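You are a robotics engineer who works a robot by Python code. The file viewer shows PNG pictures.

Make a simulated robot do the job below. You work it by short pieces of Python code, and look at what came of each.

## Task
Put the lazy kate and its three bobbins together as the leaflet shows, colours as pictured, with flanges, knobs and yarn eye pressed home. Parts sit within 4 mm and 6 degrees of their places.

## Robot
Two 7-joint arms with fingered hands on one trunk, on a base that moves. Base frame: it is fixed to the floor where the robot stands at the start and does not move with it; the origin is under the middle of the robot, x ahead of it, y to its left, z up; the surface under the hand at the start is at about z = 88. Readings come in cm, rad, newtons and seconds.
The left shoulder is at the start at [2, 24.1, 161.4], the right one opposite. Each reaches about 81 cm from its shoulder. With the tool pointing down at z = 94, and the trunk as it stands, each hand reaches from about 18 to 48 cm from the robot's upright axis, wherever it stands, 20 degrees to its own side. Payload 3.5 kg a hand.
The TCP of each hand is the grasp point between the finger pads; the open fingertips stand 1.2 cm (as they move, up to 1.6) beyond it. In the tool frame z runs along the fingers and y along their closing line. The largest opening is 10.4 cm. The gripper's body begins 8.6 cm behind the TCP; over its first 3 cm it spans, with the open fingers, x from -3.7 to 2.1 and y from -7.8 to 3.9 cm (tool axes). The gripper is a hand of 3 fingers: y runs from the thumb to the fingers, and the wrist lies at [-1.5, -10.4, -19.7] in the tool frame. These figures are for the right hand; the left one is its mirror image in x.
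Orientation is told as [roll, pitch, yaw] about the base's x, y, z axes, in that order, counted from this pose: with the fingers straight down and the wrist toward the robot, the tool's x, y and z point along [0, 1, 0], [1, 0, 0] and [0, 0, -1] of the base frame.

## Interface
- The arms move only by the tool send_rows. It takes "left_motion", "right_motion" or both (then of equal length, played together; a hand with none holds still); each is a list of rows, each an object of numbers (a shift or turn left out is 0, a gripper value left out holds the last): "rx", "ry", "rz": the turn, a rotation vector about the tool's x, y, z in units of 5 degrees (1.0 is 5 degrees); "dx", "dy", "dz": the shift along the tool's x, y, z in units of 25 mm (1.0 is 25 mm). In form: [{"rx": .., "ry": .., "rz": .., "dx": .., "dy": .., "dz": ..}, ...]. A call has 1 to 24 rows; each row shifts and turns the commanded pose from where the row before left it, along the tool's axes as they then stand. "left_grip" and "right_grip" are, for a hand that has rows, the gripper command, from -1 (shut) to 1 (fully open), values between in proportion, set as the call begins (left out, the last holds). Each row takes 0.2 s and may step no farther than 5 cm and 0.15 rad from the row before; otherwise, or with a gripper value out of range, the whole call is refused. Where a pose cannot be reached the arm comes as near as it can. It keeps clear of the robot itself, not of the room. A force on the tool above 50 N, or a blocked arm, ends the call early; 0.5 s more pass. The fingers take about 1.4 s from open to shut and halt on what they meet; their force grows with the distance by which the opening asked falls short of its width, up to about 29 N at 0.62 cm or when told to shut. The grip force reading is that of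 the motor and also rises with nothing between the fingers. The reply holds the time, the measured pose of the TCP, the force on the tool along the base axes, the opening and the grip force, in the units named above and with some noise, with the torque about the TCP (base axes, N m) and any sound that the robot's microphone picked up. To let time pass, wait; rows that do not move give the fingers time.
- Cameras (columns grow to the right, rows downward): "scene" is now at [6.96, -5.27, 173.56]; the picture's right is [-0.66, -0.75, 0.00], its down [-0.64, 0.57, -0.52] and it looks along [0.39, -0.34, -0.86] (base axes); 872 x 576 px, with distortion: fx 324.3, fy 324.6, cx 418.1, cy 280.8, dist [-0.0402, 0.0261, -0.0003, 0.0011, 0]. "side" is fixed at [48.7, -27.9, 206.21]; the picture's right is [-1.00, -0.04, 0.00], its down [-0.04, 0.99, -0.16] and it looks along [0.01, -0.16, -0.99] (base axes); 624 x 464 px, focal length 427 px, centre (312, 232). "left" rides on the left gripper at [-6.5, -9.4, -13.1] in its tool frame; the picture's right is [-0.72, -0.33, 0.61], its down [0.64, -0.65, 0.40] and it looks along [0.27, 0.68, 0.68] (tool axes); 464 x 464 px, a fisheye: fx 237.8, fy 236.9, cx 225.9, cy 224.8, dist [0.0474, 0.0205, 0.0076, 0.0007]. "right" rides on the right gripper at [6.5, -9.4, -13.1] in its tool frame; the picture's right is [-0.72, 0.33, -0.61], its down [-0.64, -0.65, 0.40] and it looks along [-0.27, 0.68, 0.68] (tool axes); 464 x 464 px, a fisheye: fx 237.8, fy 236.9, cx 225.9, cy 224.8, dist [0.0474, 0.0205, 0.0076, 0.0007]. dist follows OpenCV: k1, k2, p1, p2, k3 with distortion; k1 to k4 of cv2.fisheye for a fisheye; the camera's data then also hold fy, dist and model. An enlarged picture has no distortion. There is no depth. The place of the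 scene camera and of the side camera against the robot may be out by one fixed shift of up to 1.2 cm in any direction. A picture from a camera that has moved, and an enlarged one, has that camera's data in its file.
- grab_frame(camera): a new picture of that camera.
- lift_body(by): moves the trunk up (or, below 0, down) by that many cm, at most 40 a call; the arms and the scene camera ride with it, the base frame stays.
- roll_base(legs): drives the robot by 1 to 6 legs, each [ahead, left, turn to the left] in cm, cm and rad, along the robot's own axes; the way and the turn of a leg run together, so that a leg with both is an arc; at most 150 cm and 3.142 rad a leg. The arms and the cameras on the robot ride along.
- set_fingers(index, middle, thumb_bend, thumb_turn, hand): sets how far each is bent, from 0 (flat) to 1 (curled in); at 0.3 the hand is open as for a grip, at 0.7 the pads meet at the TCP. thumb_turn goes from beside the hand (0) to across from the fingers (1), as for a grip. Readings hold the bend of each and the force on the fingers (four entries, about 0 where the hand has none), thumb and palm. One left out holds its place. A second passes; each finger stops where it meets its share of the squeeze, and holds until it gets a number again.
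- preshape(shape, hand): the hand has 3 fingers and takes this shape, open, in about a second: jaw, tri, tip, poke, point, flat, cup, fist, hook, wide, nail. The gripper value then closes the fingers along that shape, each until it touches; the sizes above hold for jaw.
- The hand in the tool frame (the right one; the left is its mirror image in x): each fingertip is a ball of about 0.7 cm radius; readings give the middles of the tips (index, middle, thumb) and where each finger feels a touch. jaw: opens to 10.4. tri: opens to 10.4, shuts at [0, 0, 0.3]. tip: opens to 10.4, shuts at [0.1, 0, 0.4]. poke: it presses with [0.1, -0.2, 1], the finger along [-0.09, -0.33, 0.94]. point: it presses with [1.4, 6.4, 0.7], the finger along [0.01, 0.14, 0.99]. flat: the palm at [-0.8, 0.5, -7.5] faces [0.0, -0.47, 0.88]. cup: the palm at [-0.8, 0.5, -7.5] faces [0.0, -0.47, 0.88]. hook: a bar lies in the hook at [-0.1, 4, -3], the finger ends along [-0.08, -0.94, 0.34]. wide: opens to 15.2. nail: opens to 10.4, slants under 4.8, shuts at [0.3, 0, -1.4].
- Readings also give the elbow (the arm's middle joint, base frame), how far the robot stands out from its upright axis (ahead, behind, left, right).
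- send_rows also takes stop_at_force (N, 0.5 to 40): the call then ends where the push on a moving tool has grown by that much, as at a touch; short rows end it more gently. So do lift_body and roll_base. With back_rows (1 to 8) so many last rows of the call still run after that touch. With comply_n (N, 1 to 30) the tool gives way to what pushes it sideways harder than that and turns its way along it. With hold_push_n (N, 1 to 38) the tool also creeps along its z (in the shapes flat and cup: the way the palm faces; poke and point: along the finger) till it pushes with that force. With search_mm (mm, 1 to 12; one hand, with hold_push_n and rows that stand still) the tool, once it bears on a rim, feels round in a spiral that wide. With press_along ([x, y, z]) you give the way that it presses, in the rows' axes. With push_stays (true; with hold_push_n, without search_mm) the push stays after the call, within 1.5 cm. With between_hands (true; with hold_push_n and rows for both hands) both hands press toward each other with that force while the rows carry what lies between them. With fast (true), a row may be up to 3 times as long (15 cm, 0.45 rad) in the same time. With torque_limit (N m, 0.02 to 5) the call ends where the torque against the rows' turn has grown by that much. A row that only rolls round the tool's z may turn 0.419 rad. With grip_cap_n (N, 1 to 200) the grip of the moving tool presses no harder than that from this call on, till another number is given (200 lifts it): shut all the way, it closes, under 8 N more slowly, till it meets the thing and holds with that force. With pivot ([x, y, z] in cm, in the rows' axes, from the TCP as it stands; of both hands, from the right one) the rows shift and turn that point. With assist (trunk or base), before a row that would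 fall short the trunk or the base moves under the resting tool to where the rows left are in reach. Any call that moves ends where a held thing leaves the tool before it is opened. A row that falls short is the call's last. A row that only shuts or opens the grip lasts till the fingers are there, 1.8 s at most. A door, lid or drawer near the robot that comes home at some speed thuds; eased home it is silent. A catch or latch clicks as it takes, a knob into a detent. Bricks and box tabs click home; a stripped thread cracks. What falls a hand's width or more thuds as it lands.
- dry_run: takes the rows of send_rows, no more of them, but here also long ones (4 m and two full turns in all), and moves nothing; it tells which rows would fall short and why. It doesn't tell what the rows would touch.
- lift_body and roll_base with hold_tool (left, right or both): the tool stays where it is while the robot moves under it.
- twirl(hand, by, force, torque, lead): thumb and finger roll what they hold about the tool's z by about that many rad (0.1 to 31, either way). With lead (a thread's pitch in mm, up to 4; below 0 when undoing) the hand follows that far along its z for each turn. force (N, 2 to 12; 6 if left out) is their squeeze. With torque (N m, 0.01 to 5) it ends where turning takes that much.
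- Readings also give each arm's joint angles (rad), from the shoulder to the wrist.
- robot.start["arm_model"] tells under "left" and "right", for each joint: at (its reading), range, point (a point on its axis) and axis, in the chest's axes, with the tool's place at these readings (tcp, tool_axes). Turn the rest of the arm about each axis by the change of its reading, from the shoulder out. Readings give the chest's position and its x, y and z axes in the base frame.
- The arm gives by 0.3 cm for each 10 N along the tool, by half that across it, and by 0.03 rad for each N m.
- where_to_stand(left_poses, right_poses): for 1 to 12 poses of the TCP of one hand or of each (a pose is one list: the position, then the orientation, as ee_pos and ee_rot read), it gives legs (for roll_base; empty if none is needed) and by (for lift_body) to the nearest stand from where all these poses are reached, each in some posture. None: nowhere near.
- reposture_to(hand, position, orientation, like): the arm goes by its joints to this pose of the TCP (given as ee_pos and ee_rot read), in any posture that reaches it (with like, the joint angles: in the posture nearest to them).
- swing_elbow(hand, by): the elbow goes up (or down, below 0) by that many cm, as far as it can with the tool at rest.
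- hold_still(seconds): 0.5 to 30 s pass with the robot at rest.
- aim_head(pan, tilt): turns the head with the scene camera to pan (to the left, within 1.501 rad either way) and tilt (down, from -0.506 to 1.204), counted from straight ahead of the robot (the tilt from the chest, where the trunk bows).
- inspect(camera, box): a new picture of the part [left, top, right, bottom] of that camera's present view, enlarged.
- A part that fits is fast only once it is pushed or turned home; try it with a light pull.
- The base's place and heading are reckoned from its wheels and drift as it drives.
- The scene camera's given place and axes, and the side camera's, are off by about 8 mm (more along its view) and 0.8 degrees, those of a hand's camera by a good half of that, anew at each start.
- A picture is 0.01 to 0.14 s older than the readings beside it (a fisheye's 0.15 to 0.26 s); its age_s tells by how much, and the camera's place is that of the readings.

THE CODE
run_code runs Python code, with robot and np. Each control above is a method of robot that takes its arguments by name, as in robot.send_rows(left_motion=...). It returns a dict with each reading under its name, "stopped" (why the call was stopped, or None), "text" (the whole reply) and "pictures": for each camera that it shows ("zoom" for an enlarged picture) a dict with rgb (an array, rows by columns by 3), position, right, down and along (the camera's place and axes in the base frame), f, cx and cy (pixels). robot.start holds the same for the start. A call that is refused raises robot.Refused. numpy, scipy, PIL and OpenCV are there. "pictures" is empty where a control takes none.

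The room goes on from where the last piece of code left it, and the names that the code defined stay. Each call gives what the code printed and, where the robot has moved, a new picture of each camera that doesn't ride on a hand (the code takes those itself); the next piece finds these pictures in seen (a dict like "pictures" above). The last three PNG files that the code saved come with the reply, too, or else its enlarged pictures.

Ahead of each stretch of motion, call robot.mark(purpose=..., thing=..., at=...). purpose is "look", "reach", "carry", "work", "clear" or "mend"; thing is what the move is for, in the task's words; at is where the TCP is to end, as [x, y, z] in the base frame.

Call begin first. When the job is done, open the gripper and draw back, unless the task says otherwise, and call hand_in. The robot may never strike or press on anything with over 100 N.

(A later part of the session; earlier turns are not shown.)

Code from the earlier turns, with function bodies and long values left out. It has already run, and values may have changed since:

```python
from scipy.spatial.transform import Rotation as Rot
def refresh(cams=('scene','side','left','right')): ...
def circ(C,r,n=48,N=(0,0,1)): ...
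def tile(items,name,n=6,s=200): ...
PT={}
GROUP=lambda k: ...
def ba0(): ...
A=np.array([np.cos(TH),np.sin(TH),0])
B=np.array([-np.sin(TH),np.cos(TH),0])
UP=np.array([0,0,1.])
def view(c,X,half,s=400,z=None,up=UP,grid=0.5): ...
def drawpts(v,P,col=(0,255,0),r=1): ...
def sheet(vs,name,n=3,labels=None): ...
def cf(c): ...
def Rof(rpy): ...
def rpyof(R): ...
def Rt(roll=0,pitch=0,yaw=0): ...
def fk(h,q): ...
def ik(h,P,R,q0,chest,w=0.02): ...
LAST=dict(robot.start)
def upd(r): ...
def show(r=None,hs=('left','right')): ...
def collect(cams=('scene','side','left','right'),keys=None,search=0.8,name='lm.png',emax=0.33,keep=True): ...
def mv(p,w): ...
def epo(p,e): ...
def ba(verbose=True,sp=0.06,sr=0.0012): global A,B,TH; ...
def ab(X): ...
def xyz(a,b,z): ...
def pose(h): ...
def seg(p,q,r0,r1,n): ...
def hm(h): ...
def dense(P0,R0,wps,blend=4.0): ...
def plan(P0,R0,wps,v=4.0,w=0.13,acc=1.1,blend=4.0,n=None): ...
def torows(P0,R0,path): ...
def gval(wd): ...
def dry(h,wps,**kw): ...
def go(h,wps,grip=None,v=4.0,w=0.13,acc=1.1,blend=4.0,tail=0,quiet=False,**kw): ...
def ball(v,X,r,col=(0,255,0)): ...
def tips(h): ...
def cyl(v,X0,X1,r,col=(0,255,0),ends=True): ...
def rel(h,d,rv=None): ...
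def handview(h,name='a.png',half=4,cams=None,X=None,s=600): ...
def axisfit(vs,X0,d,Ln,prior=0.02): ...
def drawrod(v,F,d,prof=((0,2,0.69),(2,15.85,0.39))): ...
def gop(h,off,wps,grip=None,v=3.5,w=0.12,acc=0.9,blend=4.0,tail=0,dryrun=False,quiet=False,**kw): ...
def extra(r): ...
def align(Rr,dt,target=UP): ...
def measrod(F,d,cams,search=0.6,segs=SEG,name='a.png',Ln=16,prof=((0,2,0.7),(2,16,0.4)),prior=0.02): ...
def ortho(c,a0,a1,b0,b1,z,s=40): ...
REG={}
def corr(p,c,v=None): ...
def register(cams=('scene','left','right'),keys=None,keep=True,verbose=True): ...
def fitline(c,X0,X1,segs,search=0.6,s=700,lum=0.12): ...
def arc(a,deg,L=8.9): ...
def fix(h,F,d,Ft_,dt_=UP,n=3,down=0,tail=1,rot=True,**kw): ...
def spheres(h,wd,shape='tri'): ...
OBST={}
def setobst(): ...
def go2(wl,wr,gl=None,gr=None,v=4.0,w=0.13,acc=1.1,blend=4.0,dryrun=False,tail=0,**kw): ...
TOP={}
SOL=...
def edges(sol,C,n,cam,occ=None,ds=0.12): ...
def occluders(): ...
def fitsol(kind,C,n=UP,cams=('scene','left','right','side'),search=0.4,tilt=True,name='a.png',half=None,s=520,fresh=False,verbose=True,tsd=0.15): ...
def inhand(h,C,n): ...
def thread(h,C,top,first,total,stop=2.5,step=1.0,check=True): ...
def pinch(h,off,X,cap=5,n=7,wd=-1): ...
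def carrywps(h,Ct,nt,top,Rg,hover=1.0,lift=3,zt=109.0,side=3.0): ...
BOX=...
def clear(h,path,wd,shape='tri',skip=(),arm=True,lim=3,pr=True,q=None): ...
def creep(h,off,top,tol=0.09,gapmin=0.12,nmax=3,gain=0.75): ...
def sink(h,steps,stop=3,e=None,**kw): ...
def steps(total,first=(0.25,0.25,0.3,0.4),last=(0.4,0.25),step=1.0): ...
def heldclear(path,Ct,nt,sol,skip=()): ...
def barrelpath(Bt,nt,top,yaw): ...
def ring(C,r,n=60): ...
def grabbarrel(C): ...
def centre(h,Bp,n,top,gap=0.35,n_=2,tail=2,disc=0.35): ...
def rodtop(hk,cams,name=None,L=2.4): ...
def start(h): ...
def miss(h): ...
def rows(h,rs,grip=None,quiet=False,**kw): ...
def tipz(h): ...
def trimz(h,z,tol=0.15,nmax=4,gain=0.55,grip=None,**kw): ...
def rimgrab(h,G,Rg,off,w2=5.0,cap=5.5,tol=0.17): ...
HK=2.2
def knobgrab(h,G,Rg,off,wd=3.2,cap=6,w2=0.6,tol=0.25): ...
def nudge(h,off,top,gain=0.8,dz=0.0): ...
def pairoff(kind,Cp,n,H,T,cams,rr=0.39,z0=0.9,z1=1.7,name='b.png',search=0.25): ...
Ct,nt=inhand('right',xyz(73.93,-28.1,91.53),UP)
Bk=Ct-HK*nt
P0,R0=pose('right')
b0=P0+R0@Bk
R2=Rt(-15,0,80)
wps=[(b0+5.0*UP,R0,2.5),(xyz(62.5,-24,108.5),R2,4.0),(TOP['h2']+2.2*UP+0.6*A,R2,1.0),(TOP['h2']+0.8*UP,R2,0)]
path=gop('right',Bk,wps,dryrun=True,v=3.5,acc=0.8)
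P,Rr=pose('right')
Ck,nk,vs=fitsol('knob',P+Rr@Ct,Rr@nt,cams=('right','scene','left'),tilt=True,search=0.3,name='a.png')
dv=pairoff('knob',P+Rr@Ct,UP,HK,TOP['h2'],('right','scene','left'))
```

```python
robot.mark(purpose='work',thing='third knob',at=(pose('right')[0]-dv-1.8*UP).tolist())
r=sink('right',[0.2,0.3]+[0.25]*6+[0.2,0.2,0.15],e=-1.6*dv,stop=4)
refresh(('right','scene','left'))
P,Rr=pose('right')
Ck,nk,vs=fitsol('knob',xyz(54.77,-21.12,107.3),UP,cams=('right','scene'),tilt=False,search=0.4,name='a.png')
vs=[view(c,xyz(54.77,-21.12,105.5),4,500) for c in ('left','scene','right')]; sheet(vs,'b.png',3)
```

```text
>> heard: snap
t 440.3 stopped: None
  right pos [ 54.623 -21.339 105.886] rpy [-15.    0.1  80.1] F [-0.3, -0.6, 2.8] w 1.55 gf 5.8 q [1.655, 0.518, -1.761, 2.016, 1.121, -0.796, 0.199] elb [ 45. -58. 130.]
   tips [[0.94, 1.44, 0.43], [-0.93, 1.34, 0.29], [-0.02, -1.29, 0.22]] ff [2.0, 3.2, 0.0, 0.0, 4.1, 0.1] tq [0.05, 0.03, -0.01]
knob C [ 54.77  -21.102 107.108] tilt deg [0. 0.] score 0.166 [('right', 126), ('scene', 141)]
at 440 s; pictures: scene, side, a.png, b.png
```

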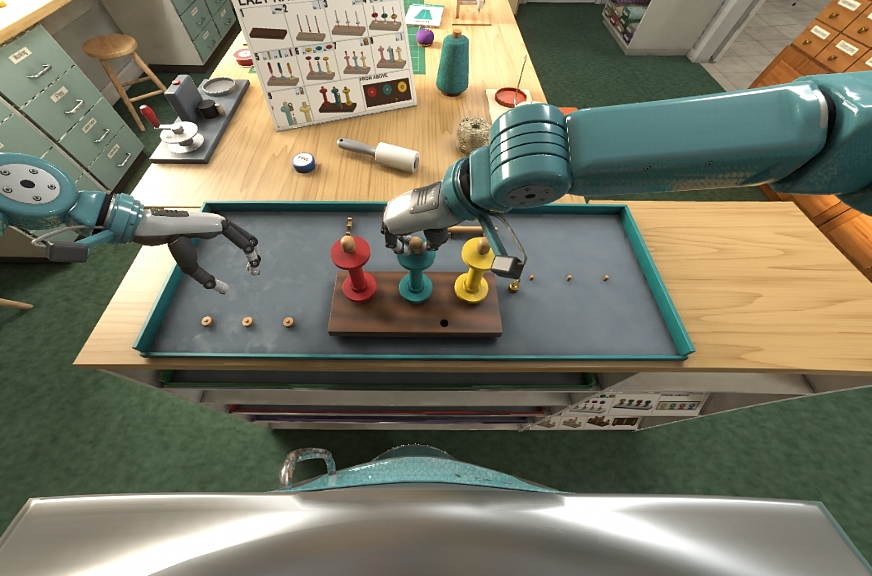

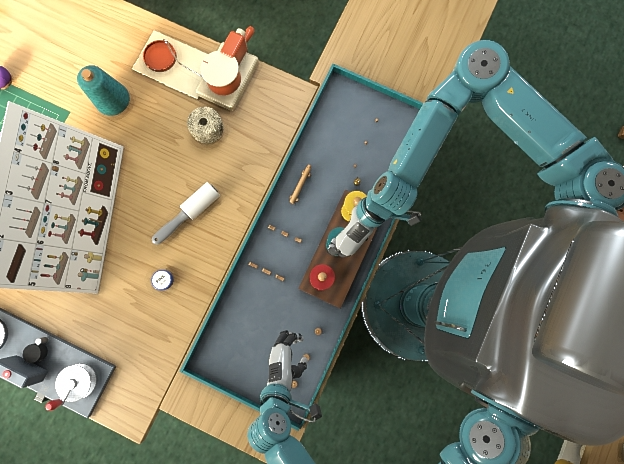

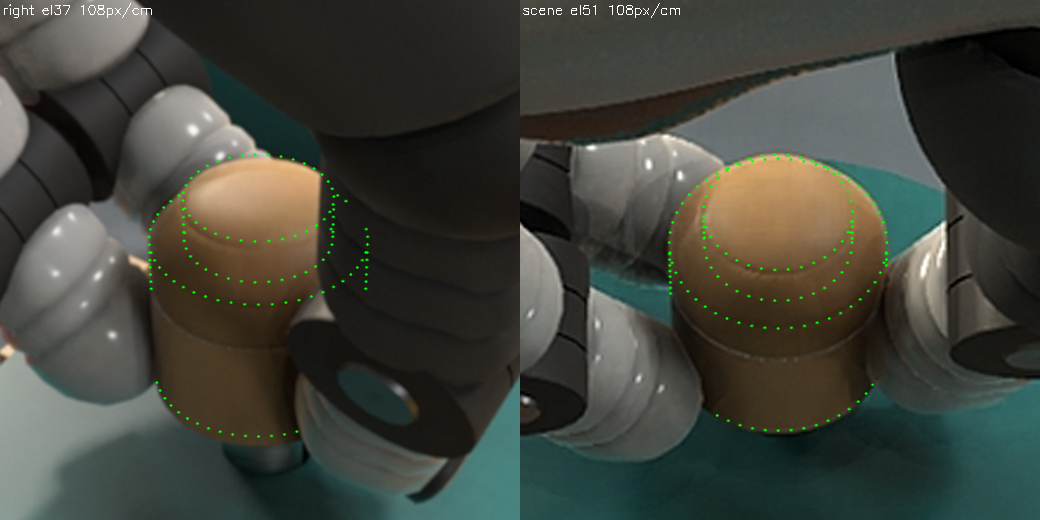

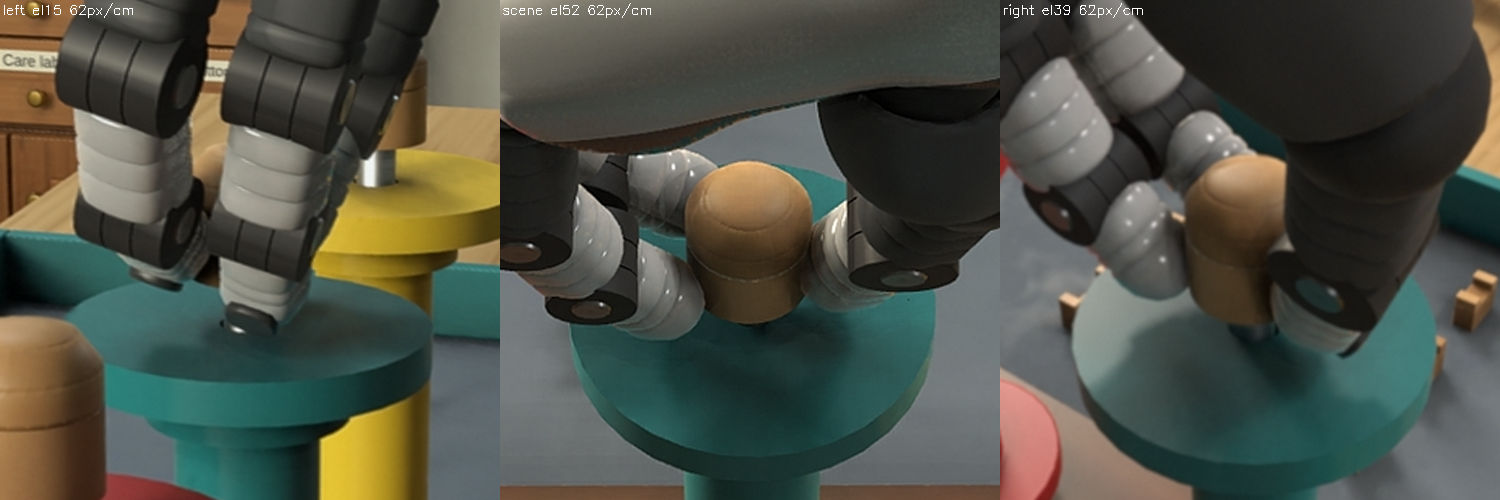

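```python
OBST['K2']=(54.77,-21.12,105.0,107.4,1.0)
print([(np.round(j['range'],2).tolist()) for j in robot.start['arm_model']['right']['joints']] if 'joints' in robot.start['arm_model']['right'] else robot.start['arm_model']['right'])
def Rax(ax,deg): return Rot.from_rotvec(np.radians(deg)*np.array(ax)).as_matrix()
GP=np.array([0,0,0.3])
for roll in (30,45):
    Rg=Rt(roll,0,0); G=xyz(71.01,-33.6,90.9)
    print('roll',roll); clear('right',[(G-Rg@GP,Rg)],2.6,skip=('post',))
    for psi in (30,60,90,105,120,135,150):
        Rf=Rax(UP,psi)@Rax(A,-90)@Rg; Pf=PT['h4']+(7.0-2)*UP-Rf@GP
        print(psi,end=' '); clear('right',[(Pf+3*UP,Rf),(Pf,Rf)],1.4,skip=('post',))
z=robot.inspect(camera='scene',box=[270,60,420,130])
from PIL import Image
Image.fromarray(z['pictures']['zoom']['rgb']).save('a.png')
```

```text
{'at': [-0.01868, 1.25908, -0.57823, 1.81305, 0.56636, -0.57072, 0.80704], 'range': [[-1.15192, 2.96706], [-0.40143, 2.56563], [-2.56563, 2.56563], [0.03491, 2.51327], [-2.86234, 2.86234], [-2.00713, 2.00713], [-3.00197, 3.00197]], 'point': [[2.0, -17.35, 0.0], [2.0, -24.05, 0.0], [1.95, -32.66, -2.77], [4.2, -52.28, -10.79], [11.93, -51.33, -15.99], [27.16, -43.93, -24.45], [30.47, -43.93, -28.84]], 'axis': [[0.0, -1.0, 0.0], [-0.9998, 0.0, 0.0187], [-0.0057, -0.9518, -0.3066], [0.5614, -0.2568, 0.7867], [0.8047, 0.391, -0.4467], [0.5773, -0.6909, 0.4352], [0.6024, 0.0005, -0.7982]], 'slides': [False, False, False, False, False, False, False], 'tcp': [37.62, -42.41, -44.16], 'tool_axes': [[-0.0012, 1.0, -0.0003], [1.0, 0.0012, 0.0007], [0.0007, -0.0003, -1.0]]}
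roll 30
clearance {'floor': (0.53, 0, 22), 'cr2': (0.92, 0, 22), 'back': (1.47, 0, 25), 'U3': (2.11, 0, 10)} ik 0.0 [1.06, 0.61, -1.42, 1.32, 0.93, -0.49, 1.06]
30 clearance {'U2': (0.82, 0, 26), 'B2': (2.51, 1, 26), 'L2': (2.88, 1, 16), 'B2t': (2.96, 0, 26)} ik 0.0 [1.6, -0.36, -2.35, 1.89, 0.82, -1.96, 1.56]
60 clearance {'U2': (2.61, 0, 24)} ik 0.0 [1.28, 0.16, -2.22, 2.21, -0.16, -1.9, 0.83]
90 clearance {} ik 0.0 [1.05, 0.71, -1.98, 2.34, -0.52, -1.07, 0.32]
105 clearance {} ik 0.0 [0.91, 0.89, -1.73, 2.3, -0.38, -0.57, 0.04]
120 clearance {} ik 0.0 [0.98, 0.96, -1.7, 2.2, 0.1, -0.18, -0.45]
135 clearance {'U3': (2.04, 0, 34)} ik 0.0 [1.42, 0.88, -2.14, 2.05, 0.33, 0.18, -0.58]
150 clearance {'U3': (0.68, 0, 35), 'B3': (2.23, 0, 34), 'B3t': (2.68, 0, 34)} ik 0.0 [1.61, 0.73, -2.34, 1.87, 0.2, 0.52, -0.45]
roll 45
clearance {'floor': (0.36, 0, 22), 'cr2': (1.05, 0, 22), 'back': (1.21, 0, 26)} ik 0.0 [1.01, 0.63, -1.41, 1.2, 1.68, -0.25, 0.45]
30 clearance {'U2': (0.48, 0, 26), 'B2': (2.27, 1, 26), 'B2t': (2.72, 0, 26), 'K2': (2.8, 0, 26)} ik 0.0 [1.48, -0.06, -2.13, 2.05, 0.56, -1.95, 1.44]
60 clearance {'U2': (2.2, 0, 25)} ik 0.0 [1.28, 0.33, -2.04, 2.3, -0.02, -1.67, 0.83]
90 clearance {} ik 0.0 [1.16, 0.74, -1.88, 2.37, -0.07, -0.96, 0.28]
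105 clearance {} ik 0.0 [1.18, 0.85, -1.83, 2.31, 0.15, -0.59, -0.05]
120 clearance {'U3': (2.51, 0, 33)} ik 0.0 [1.42, 0.85, -2.04, 2.2, 0.51, -0.24, -0.41]
135 clearance {'U3': (1.37, 0, 34)} ik 0.0 [1.08, 0.89, -1.56, 2.06, 1.72, -0.53, -1.84]
150 clearance {'U3': (0.06, 0, 35), 'B3': (1.85, 1, 35), 'K3': (2.23, 0, 35), 'B3t': (2.3, 1, 35), 'rod3': (2.66, 0, 35)} ik 0.0 [0.94, 0.8, -1.31, 1.89, 1.92, -0.91, -2.2]
at 440 s; pictures: a.png
```

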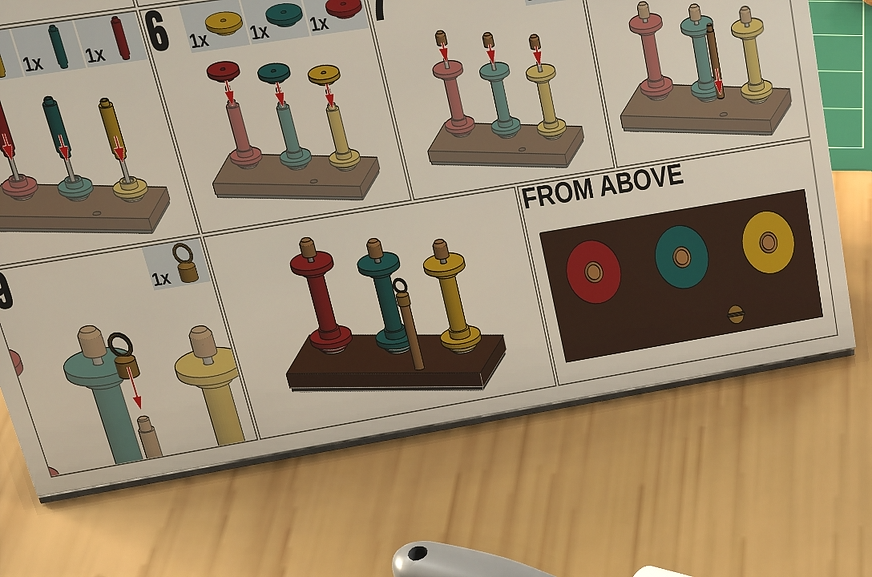

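```python
Rg=Rt(40,0,0); G=xyz(71.01,-33.5,90.9)
P0,R0=pose('right'); c0=P0+R0@GP
wps=[(c0+4.5*UP,R0,2.0),(xyz(63.5,-27.5,108.5),Rt(10,0,45),5.0),(G+5.5*UP-0.5*A,Rg,2.0),(G+2.6*UP,Rg,0)]
path=gop('right',GP,wps,dryrun=True,v=3.5,w=0.14,acc=0.9)
clear('right',path[2:],3.1)
for p,r in path: print(ab(p+r@GP))
```

```text
18 rows every row is in reach
clearance {'post': (1.33, 15, 22), 'K2': (1.45, 0, 14), 'cr2': (2.12, 15, 22), 'back': (2.22, 15, 24), 'rod2': (2.83, 0, 14)} ik 0.0 [1.18, 0.67, -1.6, 1.33, 1.25, -0.28, 0.98]
[ 54.662 -21.344 106.048]
[ 54.675 -21.347 107.44 ]
[ 55.03  -21.586 109.597]
[ 56.509 -22.617 109.768]
[ 58.101 -23.729 109.48 ]
[ 59.692 -24.84  109.191]
[ 61.27  -25.947 108.86 ]
[ 62.731 -27.01  108.178]
[ 64.038 -28.01  107.086]
[ 65.174 -28.935 105.595]
[ 66.192 -29.804 103.854]
[ 67.205 -30.671 102.105]
[ 68.218 -31.538 100.356]
[ 69.232 -32.406  98.607]
[ 70.137 -33.164  96.965]
[ 70.743 -33.499  95.043]
[ 70.951 -33.5    93.843]
[ 71.01 -33.5   93.5 ]
at 440 s; pictures: scene, side
```

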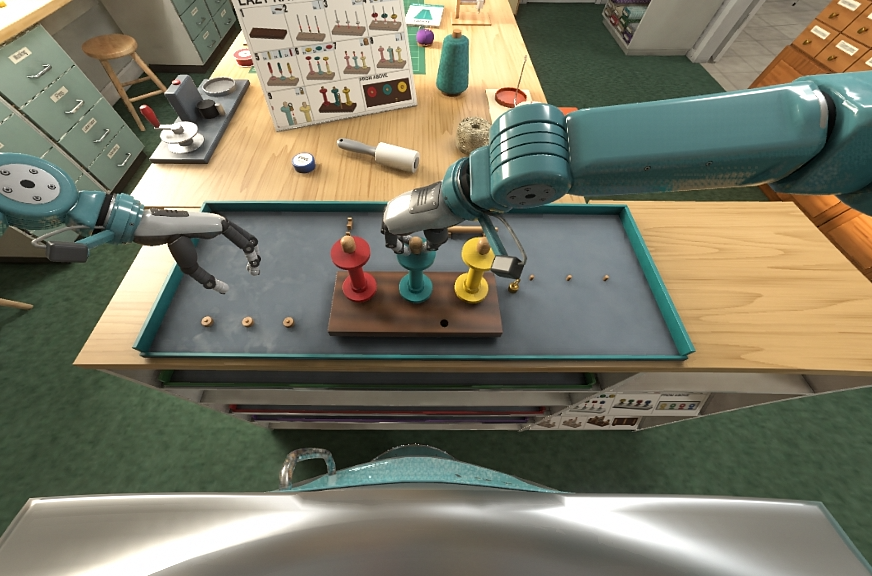

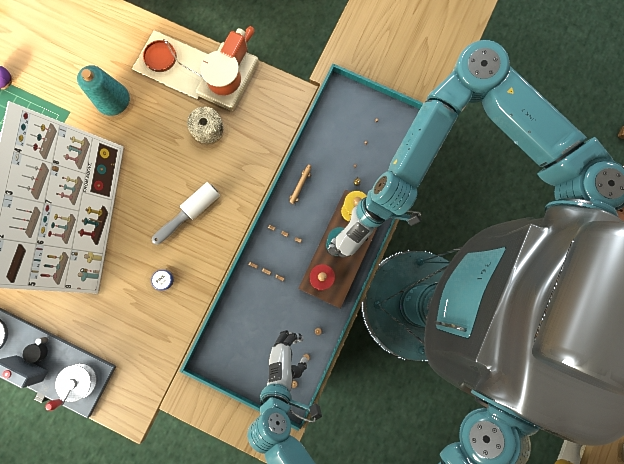

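```python
robot.mark(purpose='clear',thing='third knob',at=(P0+4.5*UP).tolist())
rows('right',[{}]*2,grip=gval(3.1),quiet=True); print(LAST['right_opening'] if 'right_opening' in LAST else [k for k in LAST if k.startswith('right')])
robot.mark(purpose='reach',thing='post',at=(G-Rg@GP).tolist())
r=gop('right',GP,wps,v=3.5,w=0.14,acc=0.9,tail=2)
refresh(('right','scene','left','side'))
Cp,np_,vs=fitsol('post',xyz(71.01,-38.8,90.9),-B,cams=('right','scene','side'),tilt=True,search=0.3,name='a.png',half=7.5,s=700)
```

```text
['right_ee_pos', 'right_ee_rot', 'right_wrist_force', 'right_ft_torque', 'right_gripper_width', 'right_gripper_force', 'right_shape', 'right_bend', 'right_finger forces', 'right_fingertips', 'right_joint angles', 'right_elbow', 'right_mean force', "right joints allow a turn about the tool's z of", 'right_touch']
20 rows; miss [ 0.003  0.037 -0.203] [ 0.18 -0.14  0.19]
t 446.0 stopped: None
  right pos [ 71.013 -33.656  93.526] rpy [40.2 -0.1  0.2] F [0.8, 0.1, 0.1] w 2.99 gf 0.0 q [1.175, 0.653, -1.632, 1.288, 1.323, -0.236, 0.925] elb [ 40. -62. 120.]
   tips [[0.87, 2.27, 0.32], [-0.99, 2.22, 0.27], [0.04, -2.43, 0.25]] ff [0.0, 0.1, 0.1, 0.0, 0.0, 0.1] touch None
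post C [ 71.039 -38.841  90.675] tilt deg [ -0.1 -57.3] score 0.205 [('right', 169), ('scene', 225), ('side', 357)]
at 446 s; pictures: scene, side
```

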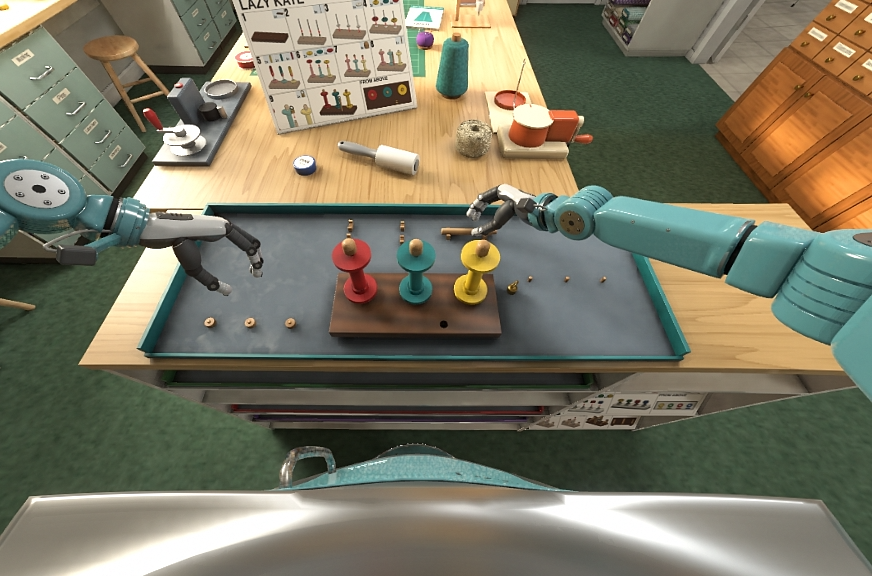

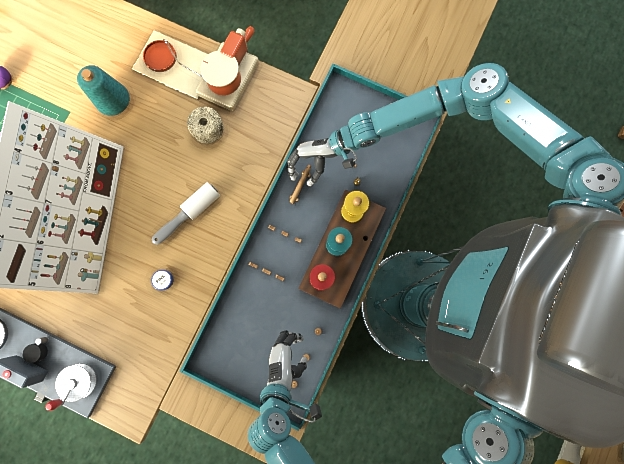

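```python
sheet(vs[:2],'c.png',2)
print(np_@np.c_[A,B,UP], ab(Cp-12.2*np_))
C1,n1,v1=fitsol('post',xyz(71.01,-38.8,90.9),-B,cams=('right',),tilt=False,search=0.2,name='d.png',half=7.5,s=800)
print(REG if len(str(REG))<800 else '')
```

```text
[-0.001 -1.     0.001] [ 71.051 -26.641  90.661]
post C [ 70.89  -39.181  90.998] tilt deg [  0.  -57.3] score 0.172 [('right', 163)]
{}
at 446 s; pictures: c.png, d.png
```

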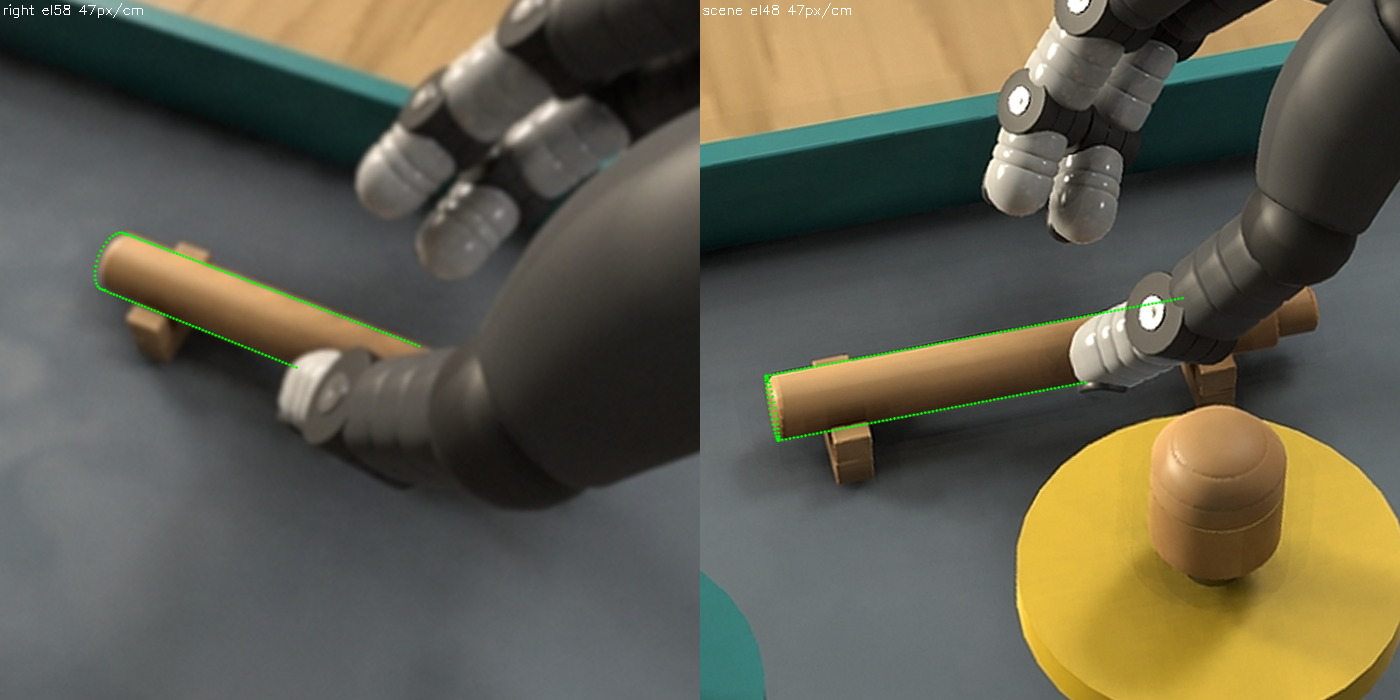

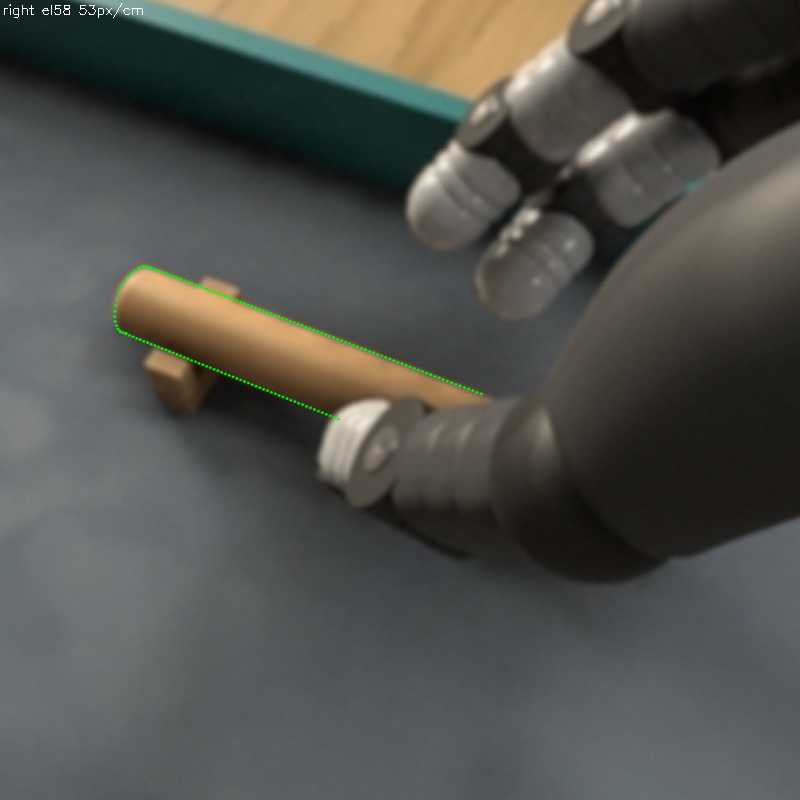

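```python
G=xyz(71.04,-33.5,90.8)
ok=knobgrab('right',G,Rg,GP,wd=3.1,cap=5,w2=0.3); print(ok)
refresh(('right','scene','left','side'))
Cp,np_,vs=fitsol('post',xyz(71.04,-38.84,90.75),-B,cams=('right','scene','side'),tilt=True,search=0.2,name=None,half=7.5,s=700)
sheet(vs[:2],'a.png',2); print(np_@np.c_[A,B,UP], inhand('right',Cp,np_))
```

```text
tips [ 70.854 -33.69   90.882] want [ 71.04 -33.5   90.8 ]
t 449.9 stopped: None
  right pos [ 70.919 -33.87   91.086] rpy [40.2 -0.1  0.2] F [-0.2, 0.3, 0.5] w 1.01 gf 4.9 q [1.138, 0.614, -1.644, 1.201, 1.492, -0.188, 0.737] elb [ 40. -61. 119.]
   tips [[0.9, 1.17, 0.34], [-0.91, 1.17, 0.44], [0.01, -1.17, 0.28]] ff [1.5, 2.3, 0.0, 0.1, 4.4, 0.0] tq [0.01, 0.02, 0.03]
[array([ 72.086, -32.959,  91.409]), array([ 72.092, -34.277,  90.164]), array([ 69.749, -33.685,  90.878])]
True
post C [ 71.048 -38.862  90.802] tilt deg [  0.  -57.3] score 0.175 [('right', 192), ('scene', 222), ('side', 319)]
[ 0.   -1.    0.01] (array([-3.996,  0.112, -3.007]), array([-0.757, -0.003, -0.653]))
at 450 s; pictures: scene, side, a.png
```

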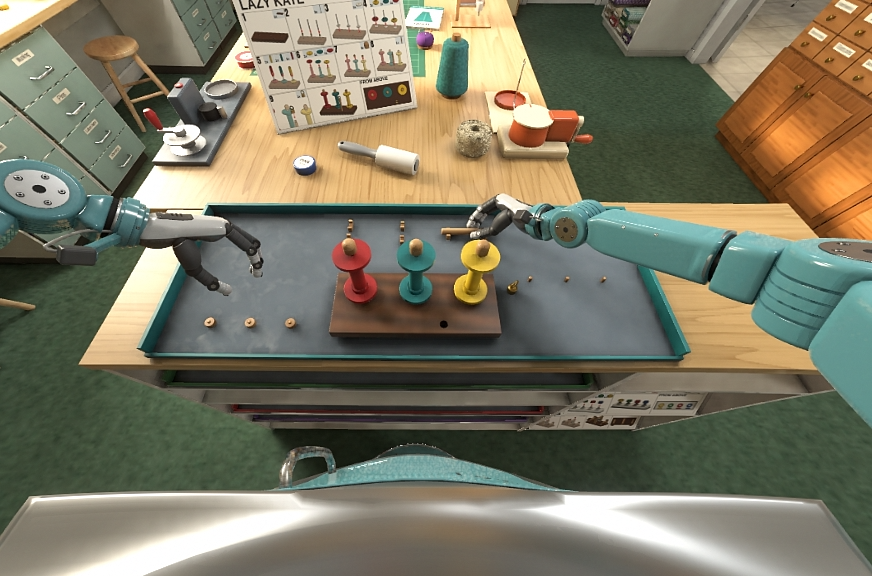

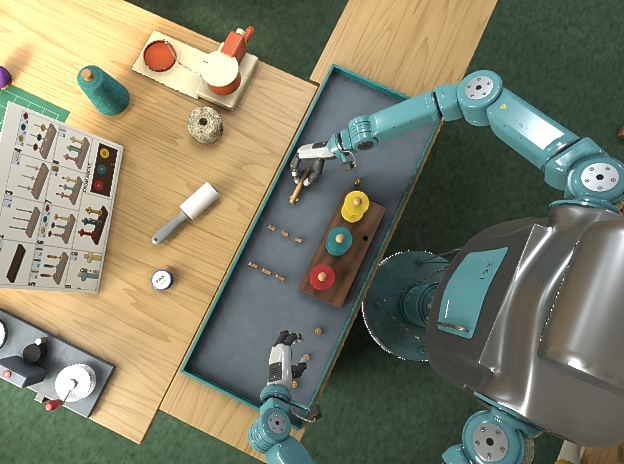

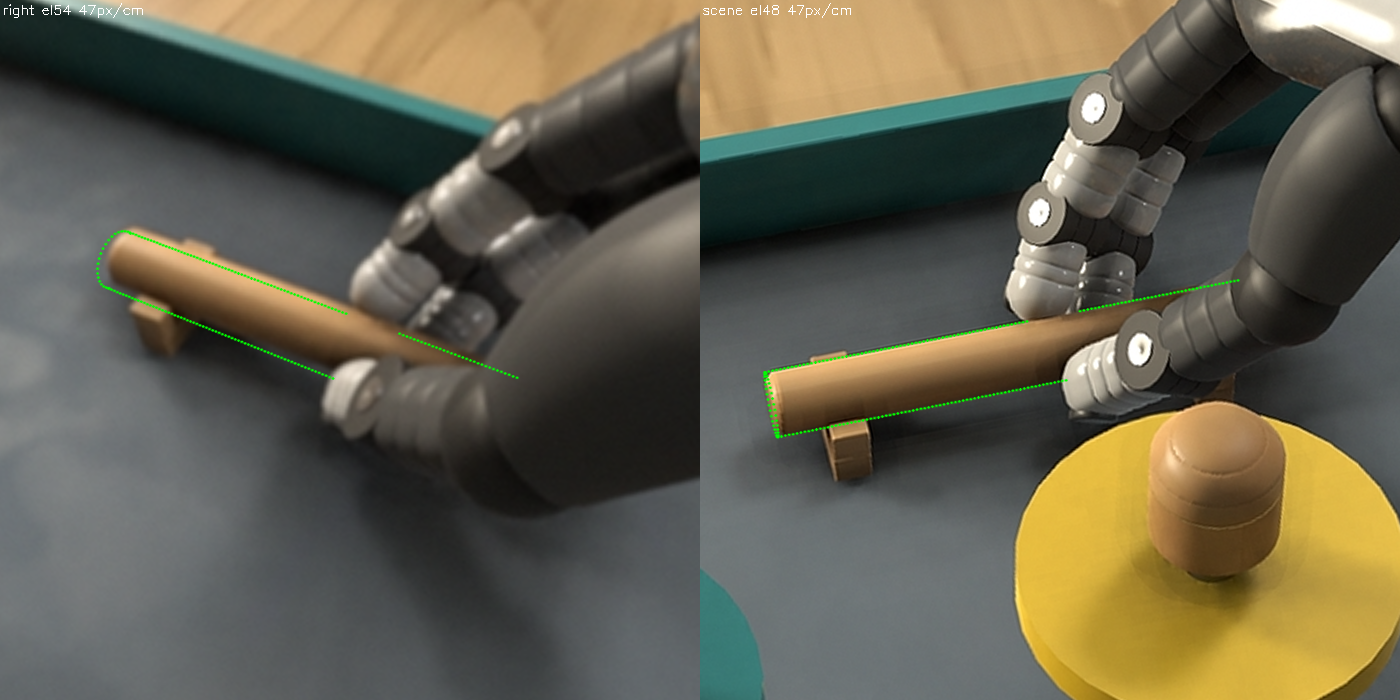

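```python
BOX.pop('post',None)
Ct,nt=inhand('right',Cp,np_)
P0,R0=pose('right')
robot.mark(purpose='carry',thing='post',at=(PT['h4']+8*UP).tolist())
r=gop('right',GP,[(P0+R0@GP+9*UP,R0,0)],v=2.5,acc=0.5,tail=1)
refresh(('right','scene','left','side'))
P,Rr=pose('right')
vs=[view(c,P,9,600) for c in ('right','scene')]; sheet(vs,'b.png',2)
```

```text
10 rows; miss [ 0.127  0.032 -0.17 ] [ 0. -0. -0.]
t 452.1 stopped: None
  right pos [ 71.047 -33.837  99.916] rpy [40.2 -0.1  0.2] F [0.5, 0.1, -0.2] w 0.95 gf 5.1 q [1.278, 0.74, -1.59, 1.457, 1.244, -0.374, 1.061] elb [ 39. -63. 123.]
   tips [[0.94, 1.19, 0.37], [-0.91, 1.17, 0.44], [0.03, -1.11, 0.25]] ff [0.7, 3.3, 0.1, 0.0, 3.6, 0.0] touch [[0.54, 0.65, 0.59], [-0.74, 0.68, 0.19], [-0.03, -0.56, 0.25]]
at 452 s; pictures: scene, side, b.png
```

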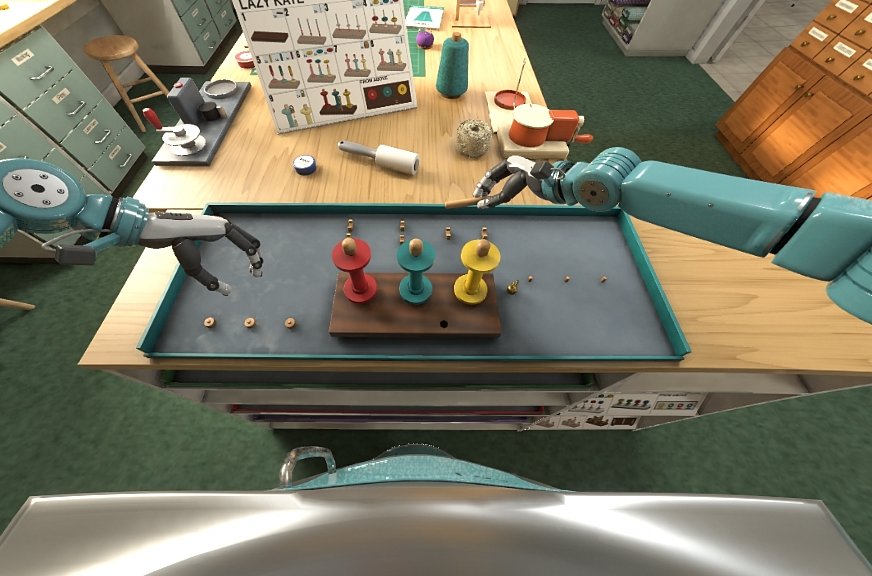

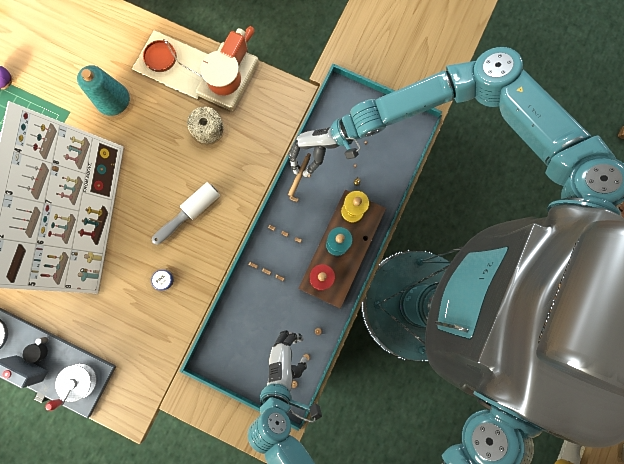

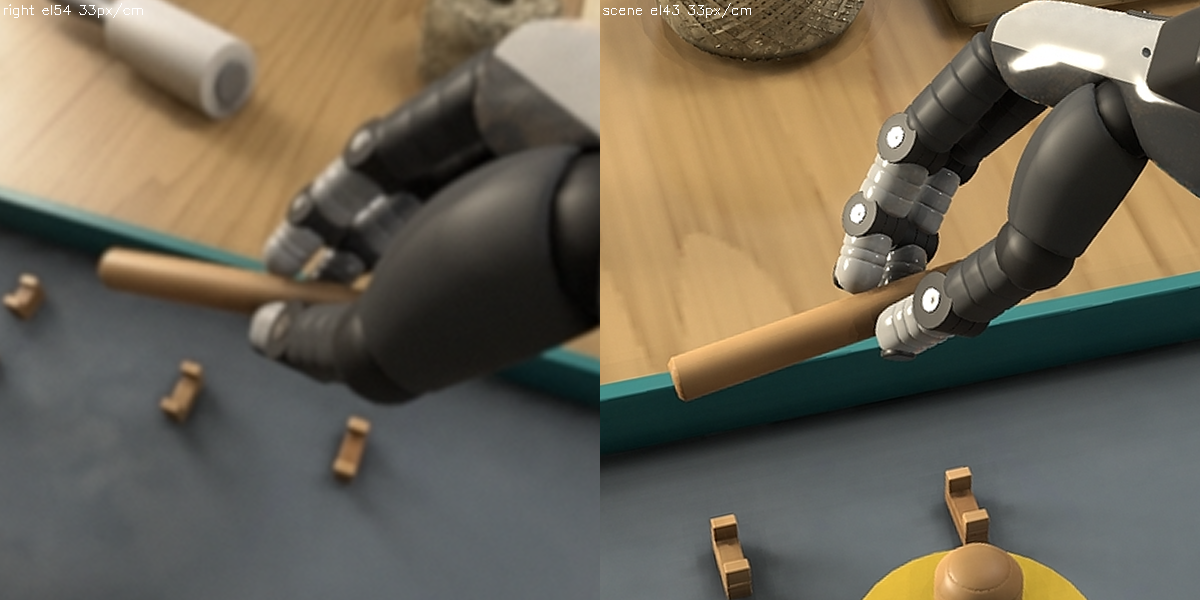

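```python
def postfit(angs,cams=('right','scene','side'),d=5.15,name='a.png',yaws=(0,)):
    P,Rr=pose('right'); best=None
    for an in angs:
      for yw in yaws:
        n_t=np.array([-np.sin(np.radians(an)),np.sin(np.radians(yw)),-np.cos(np.radians(an))]); n_t/=np.linalg.norm(n_t)
        C0=P+Rr@(np.array([0,0.08,0.35])+d*n_t)
        import io,contextlib
        f=io.StringIO()
        with contextlib.redirect_stdout(f): C,n,vs=fitsol('post',C0,Rr@n_t,cams=cams,tilt=True,search=0.25,name=None,half=8,s=640)
        sc=float(f.getvalue().split('score')[1].split()[0]); ct,nn=inhand('right',C,n)
        print(an,yw,'score',sc,'angle',round(np.degrees(np.arctan2(-nn[0],-nn[2])),1),'side',round(np.degrees(np.arcsin(nn[1])),1),'low end',(ct-12.2*nn).round(2))
        if best is None or sc>best[0]: best=(sc,C,n,vs)
    sheet(best[3],name,2 if len(best[3])==4 else len(best[3])); return best[1],best[2]
Cp,np_=postfit([20,28,36,44]); Ct,nt=inhand('right',Cp,np_); print(Ct,nt)
```

```text
20 0 score 0.212 angle 38.1 side -0.4 low end [4.39 0.12 5.96]
28 0 score 0.213 angle 38.1 side -0.4 low end [4.38 0.12 5.95]
36 0 score 0.213 angle 38.2 side -0.4 low end [4.39 0.12 5.94]
44 0 score 0.215 angle 38.2 side -0.4 low end [4.26 0.11 5.77]
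[-3.287  0.037 -3.812] [-0.619 -0.006 -0.786]
at 452 s; pictures: a.png
```

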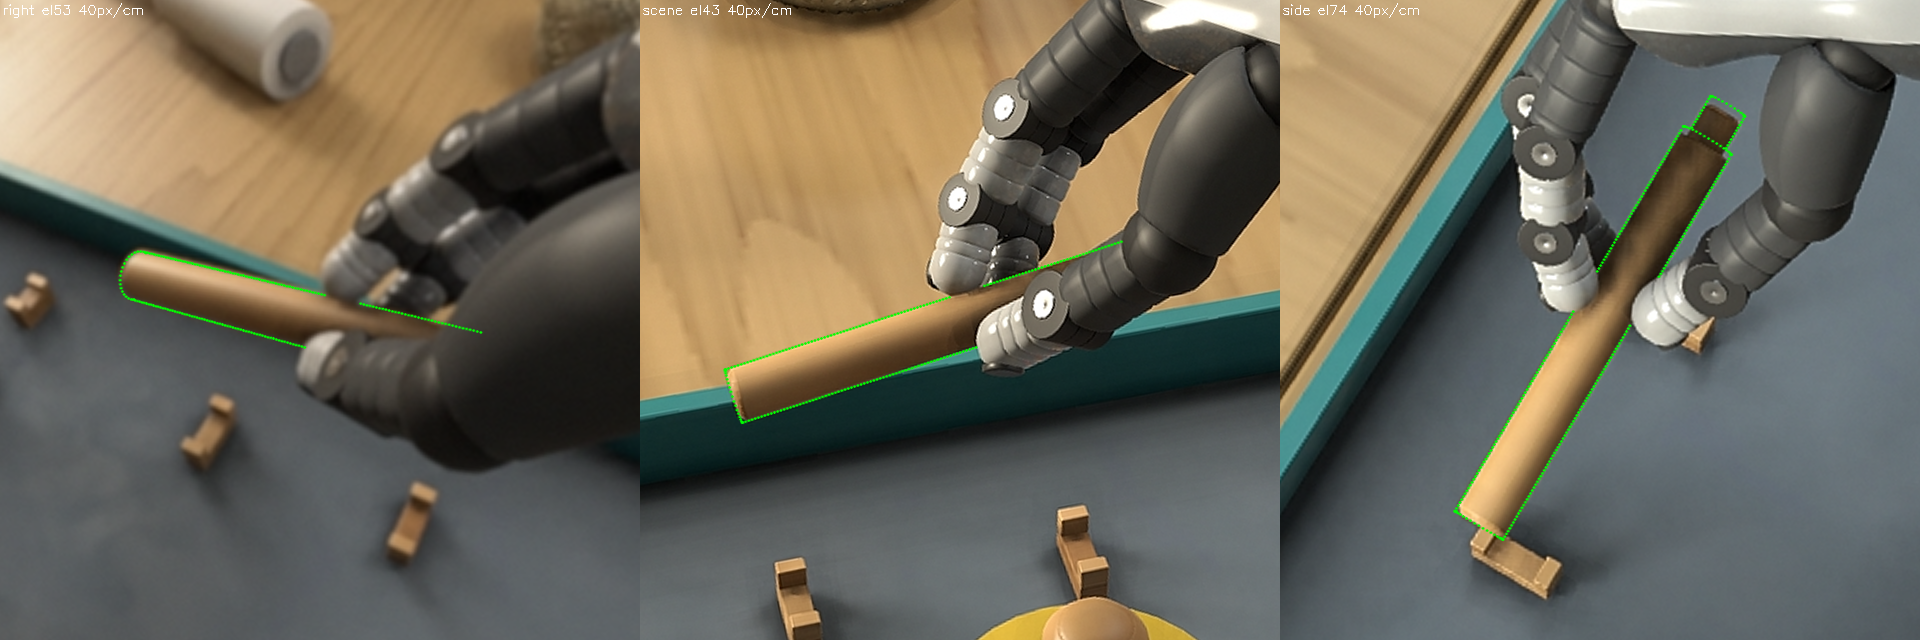

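```python
def npost(an): return np.array([-np.sin(np.radians(an)),0,-np.cos(np.radians(an))])
def testpath(wps,v=3.2,w=0.12,acc=0.8):
    path=gop('right',GP,wps,dryrun=True,v=v,w=w,acc=acc)
    clear('right',path,1.0)
    for an in (10,25,38): heldclear(path,np.array([0,0.08,0.35])+5.2*npost(an),npost(an),SOL['post'])
    q=np.array(LAST['right_joint angles']); ch=(np.array(LAST['chest position']),np.array(LAST['chest axes']).T); Q=[]
    for p,r in path: q,e,pts=ik('right',p,r,q,ch); Q.append(q)
    print('q max',np.max(Q,0).round(2),'min',np.min(Q,0).round(2)); return path
H4=PT['h4']
for psi in (95,110):
    Rf=Rt(-35,0,psi); Rm=Rt(-20,0,psi*0.75); E=H4+(7.0+1.6)*UP
    print('over',psi); testpath([(xyz(66,-32,112),Rt(20,0,psi*0.25),4),(xyz(54,-27.5,116.5),Rm,4),(E+9*UP-0.5*A,Rf,3),(E,Rf,0)])
    print('round',psi); testpath([(xyz(61,-45,104),Rt(10,0,psi*0.35),5),(xyz(48,-39,104),Rt(-28,0,psi*0.85),5),(E+2*UP-0.5*A,Rf,1.5),(E,Rf,0)])
```

```text
over 95
24 rows every row is in reach
clearance {} ik 0.0 [1.38, 0.77, -1.87, 2.37, 0.38, -0.79, 0.17]
held {'board': (1.92, 23), 'U3': (1.95, 17), 'K3': (2.09, 15), 'L2': (2.11, 23), 'U2': (2.26, 18), 'L3': (2.63, 23)}
held {'board': (1.54, 23), 'K3': (2.48, 12), 'U3': (2.66, 17)}
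held {'board': (1.53, 23)}
q max [ 1.83  0.78 -1.59  2.48  1.45 -0.39  1.05] min [ 1.29  0.73 -1.87  1.47  0.38 -0.97  0.17]
round 95
24 rows every row is in reach
clearance {'U3': (2.37, 18, 22)} ik 0.15 [1.17, 0.79, -1.64, 2.37, 0.47, -0.85, -0.04]
held {'board': (1.92, 23), 'L2': (2.11, 23), 'B3': (2.32, 19), 'L3': (2.63, 23), 'L3h': (2.71, 19), 'B3t': (2.77, 19), 'U3': (2.97, 19)}
held {'board': (1.54, 23)}
held {'board': (1.53, 23)}
q max [ 1.5   1.24 -1.6   2.49  1.51 -0.38  1.04] min [ 1.17  0.75 -1.74  1.47  0.47 -0.89 -0.04]
over 110
26 rows every row is in reach
clearance {'U3': (2.67, 23, 32)} ik 0.0 [1.37, 0.84, -1.8, 2.28, 0.81, -0.55, -0.42]
held {'L2': (1.7, 25), 'U2': (1.81, 20), 'board': (1.92, 25), 'K3': (2.3, 14), 'U3': (2.38, 19)}
held {'board': (1.54, 25), 'K3': (2.3, 13), 'U3': (2.81, 18)}
held {'board': (1.53, 25), 'K3': (2.88, 13)}
q max [ 1.77  0.86 -1.57  2.39  1.54 -0.38  1.05] min [ 1.29  0.74 -1.8   1.47  0.81 -0.91 -0.42]
round 110
25 rows every row is in reach
clearance {'U3': (2.66, 19, 22)} ik 0.0 [1.28, 0.85, -1.7, 2.28, 0.86, -0.6, -0.49]
held {'L2': (1.7, 24), 'board': (1.92, 24), 'B3': (2.56, 20), 'L3': (2.78, 20), 'L3h': (2.88, 20), 'U3': (2.98, 20)}
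held {'board': (1.54, 24)}
held {'board': (1.53, 24)}
q max [ 1.45  1.26 -1.6   2.41  1.61 -0.38  1.04] min [ 1.28  0.75 -1.7   1.47  0.86 -0.72 -0.51]
at 452 s; pictures: scene, side
```

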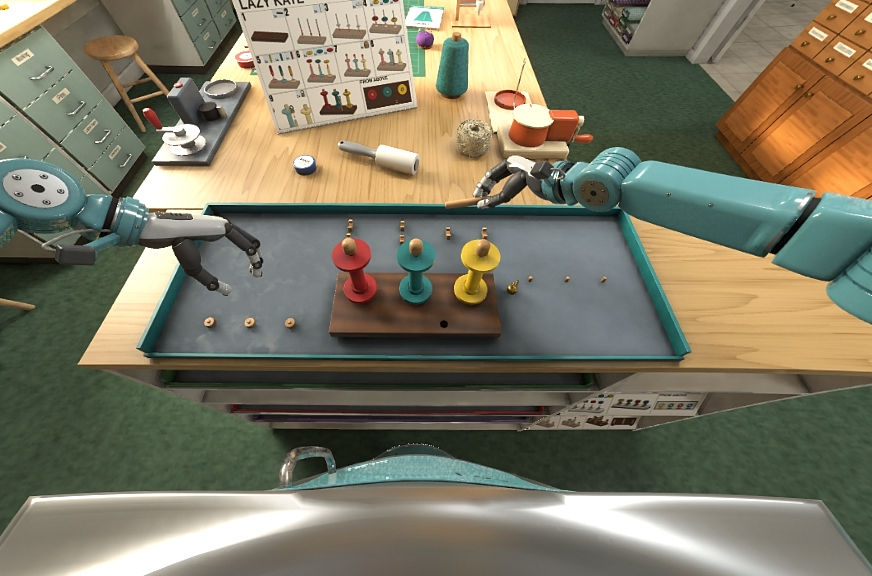

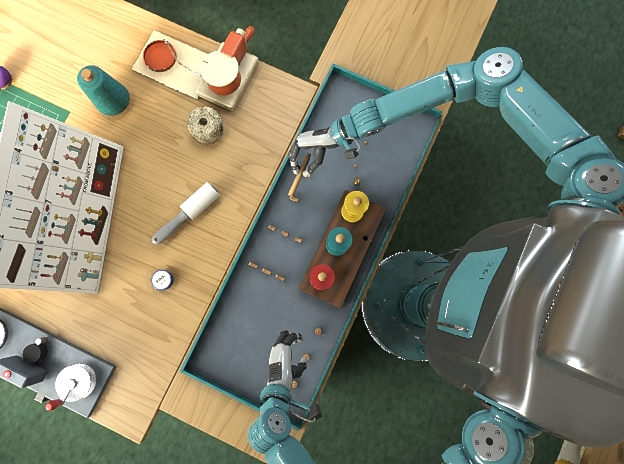

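```python
psi=107; Rf=Rt(-35,0,psi); E=H4+(7.0+1.5)*UP
wps=[(xyz(61,-45,104),Rt(10,0,psi*0.35),5),(xyz(48,-39,104),Rt(-28,0,psi*0.87),5),(E+2*UP-0.5*A,Rf,1.5),(E,Rf,0)]
robot.mark(purpose='carry',thing='post',at=(E-Rf@GP).tolist())
r=gop('right',GP,wps,v=3.4,w=0.13,acc=0.8,tail=0)
refresh(('right','scene','left','side'))
P,Rr=pose('right')
vs=[view(c,H4+5*UP,9,600) for c in ('right','scene','left')]; sheet(vs,'b.png',3)
```

```text
24 rows; miss [-0.111  0.133 -0.179] [ 0.15 -0.2   0.33]
t 457.1 stopped: None
  right pos [ 48.191 -26.043 100.706] rpy [-35.2  -0.2 107.3] F [-0.4, -0.1, 0.3] w 0.92 gf 4.8 q [1.265, 0.841, -1.716, 2.288, 0.744, -0.616, -0.375] elb [ 37. -66. 123.]
   tips [[0.94, 1.19, 0.37], [-0.91, 1.17, 0.44], [0.03, -1.11, 0.25]] ff [0.5, 3.2, 0.0, 0.1, 3.7, 0.1] touch [[0.66, 0.61, 0.59], [-0.57, 0.73, 0.26], [-0.03, -0.57, 0.26]]
at 457 s; pictures: scene, side, b.png
```

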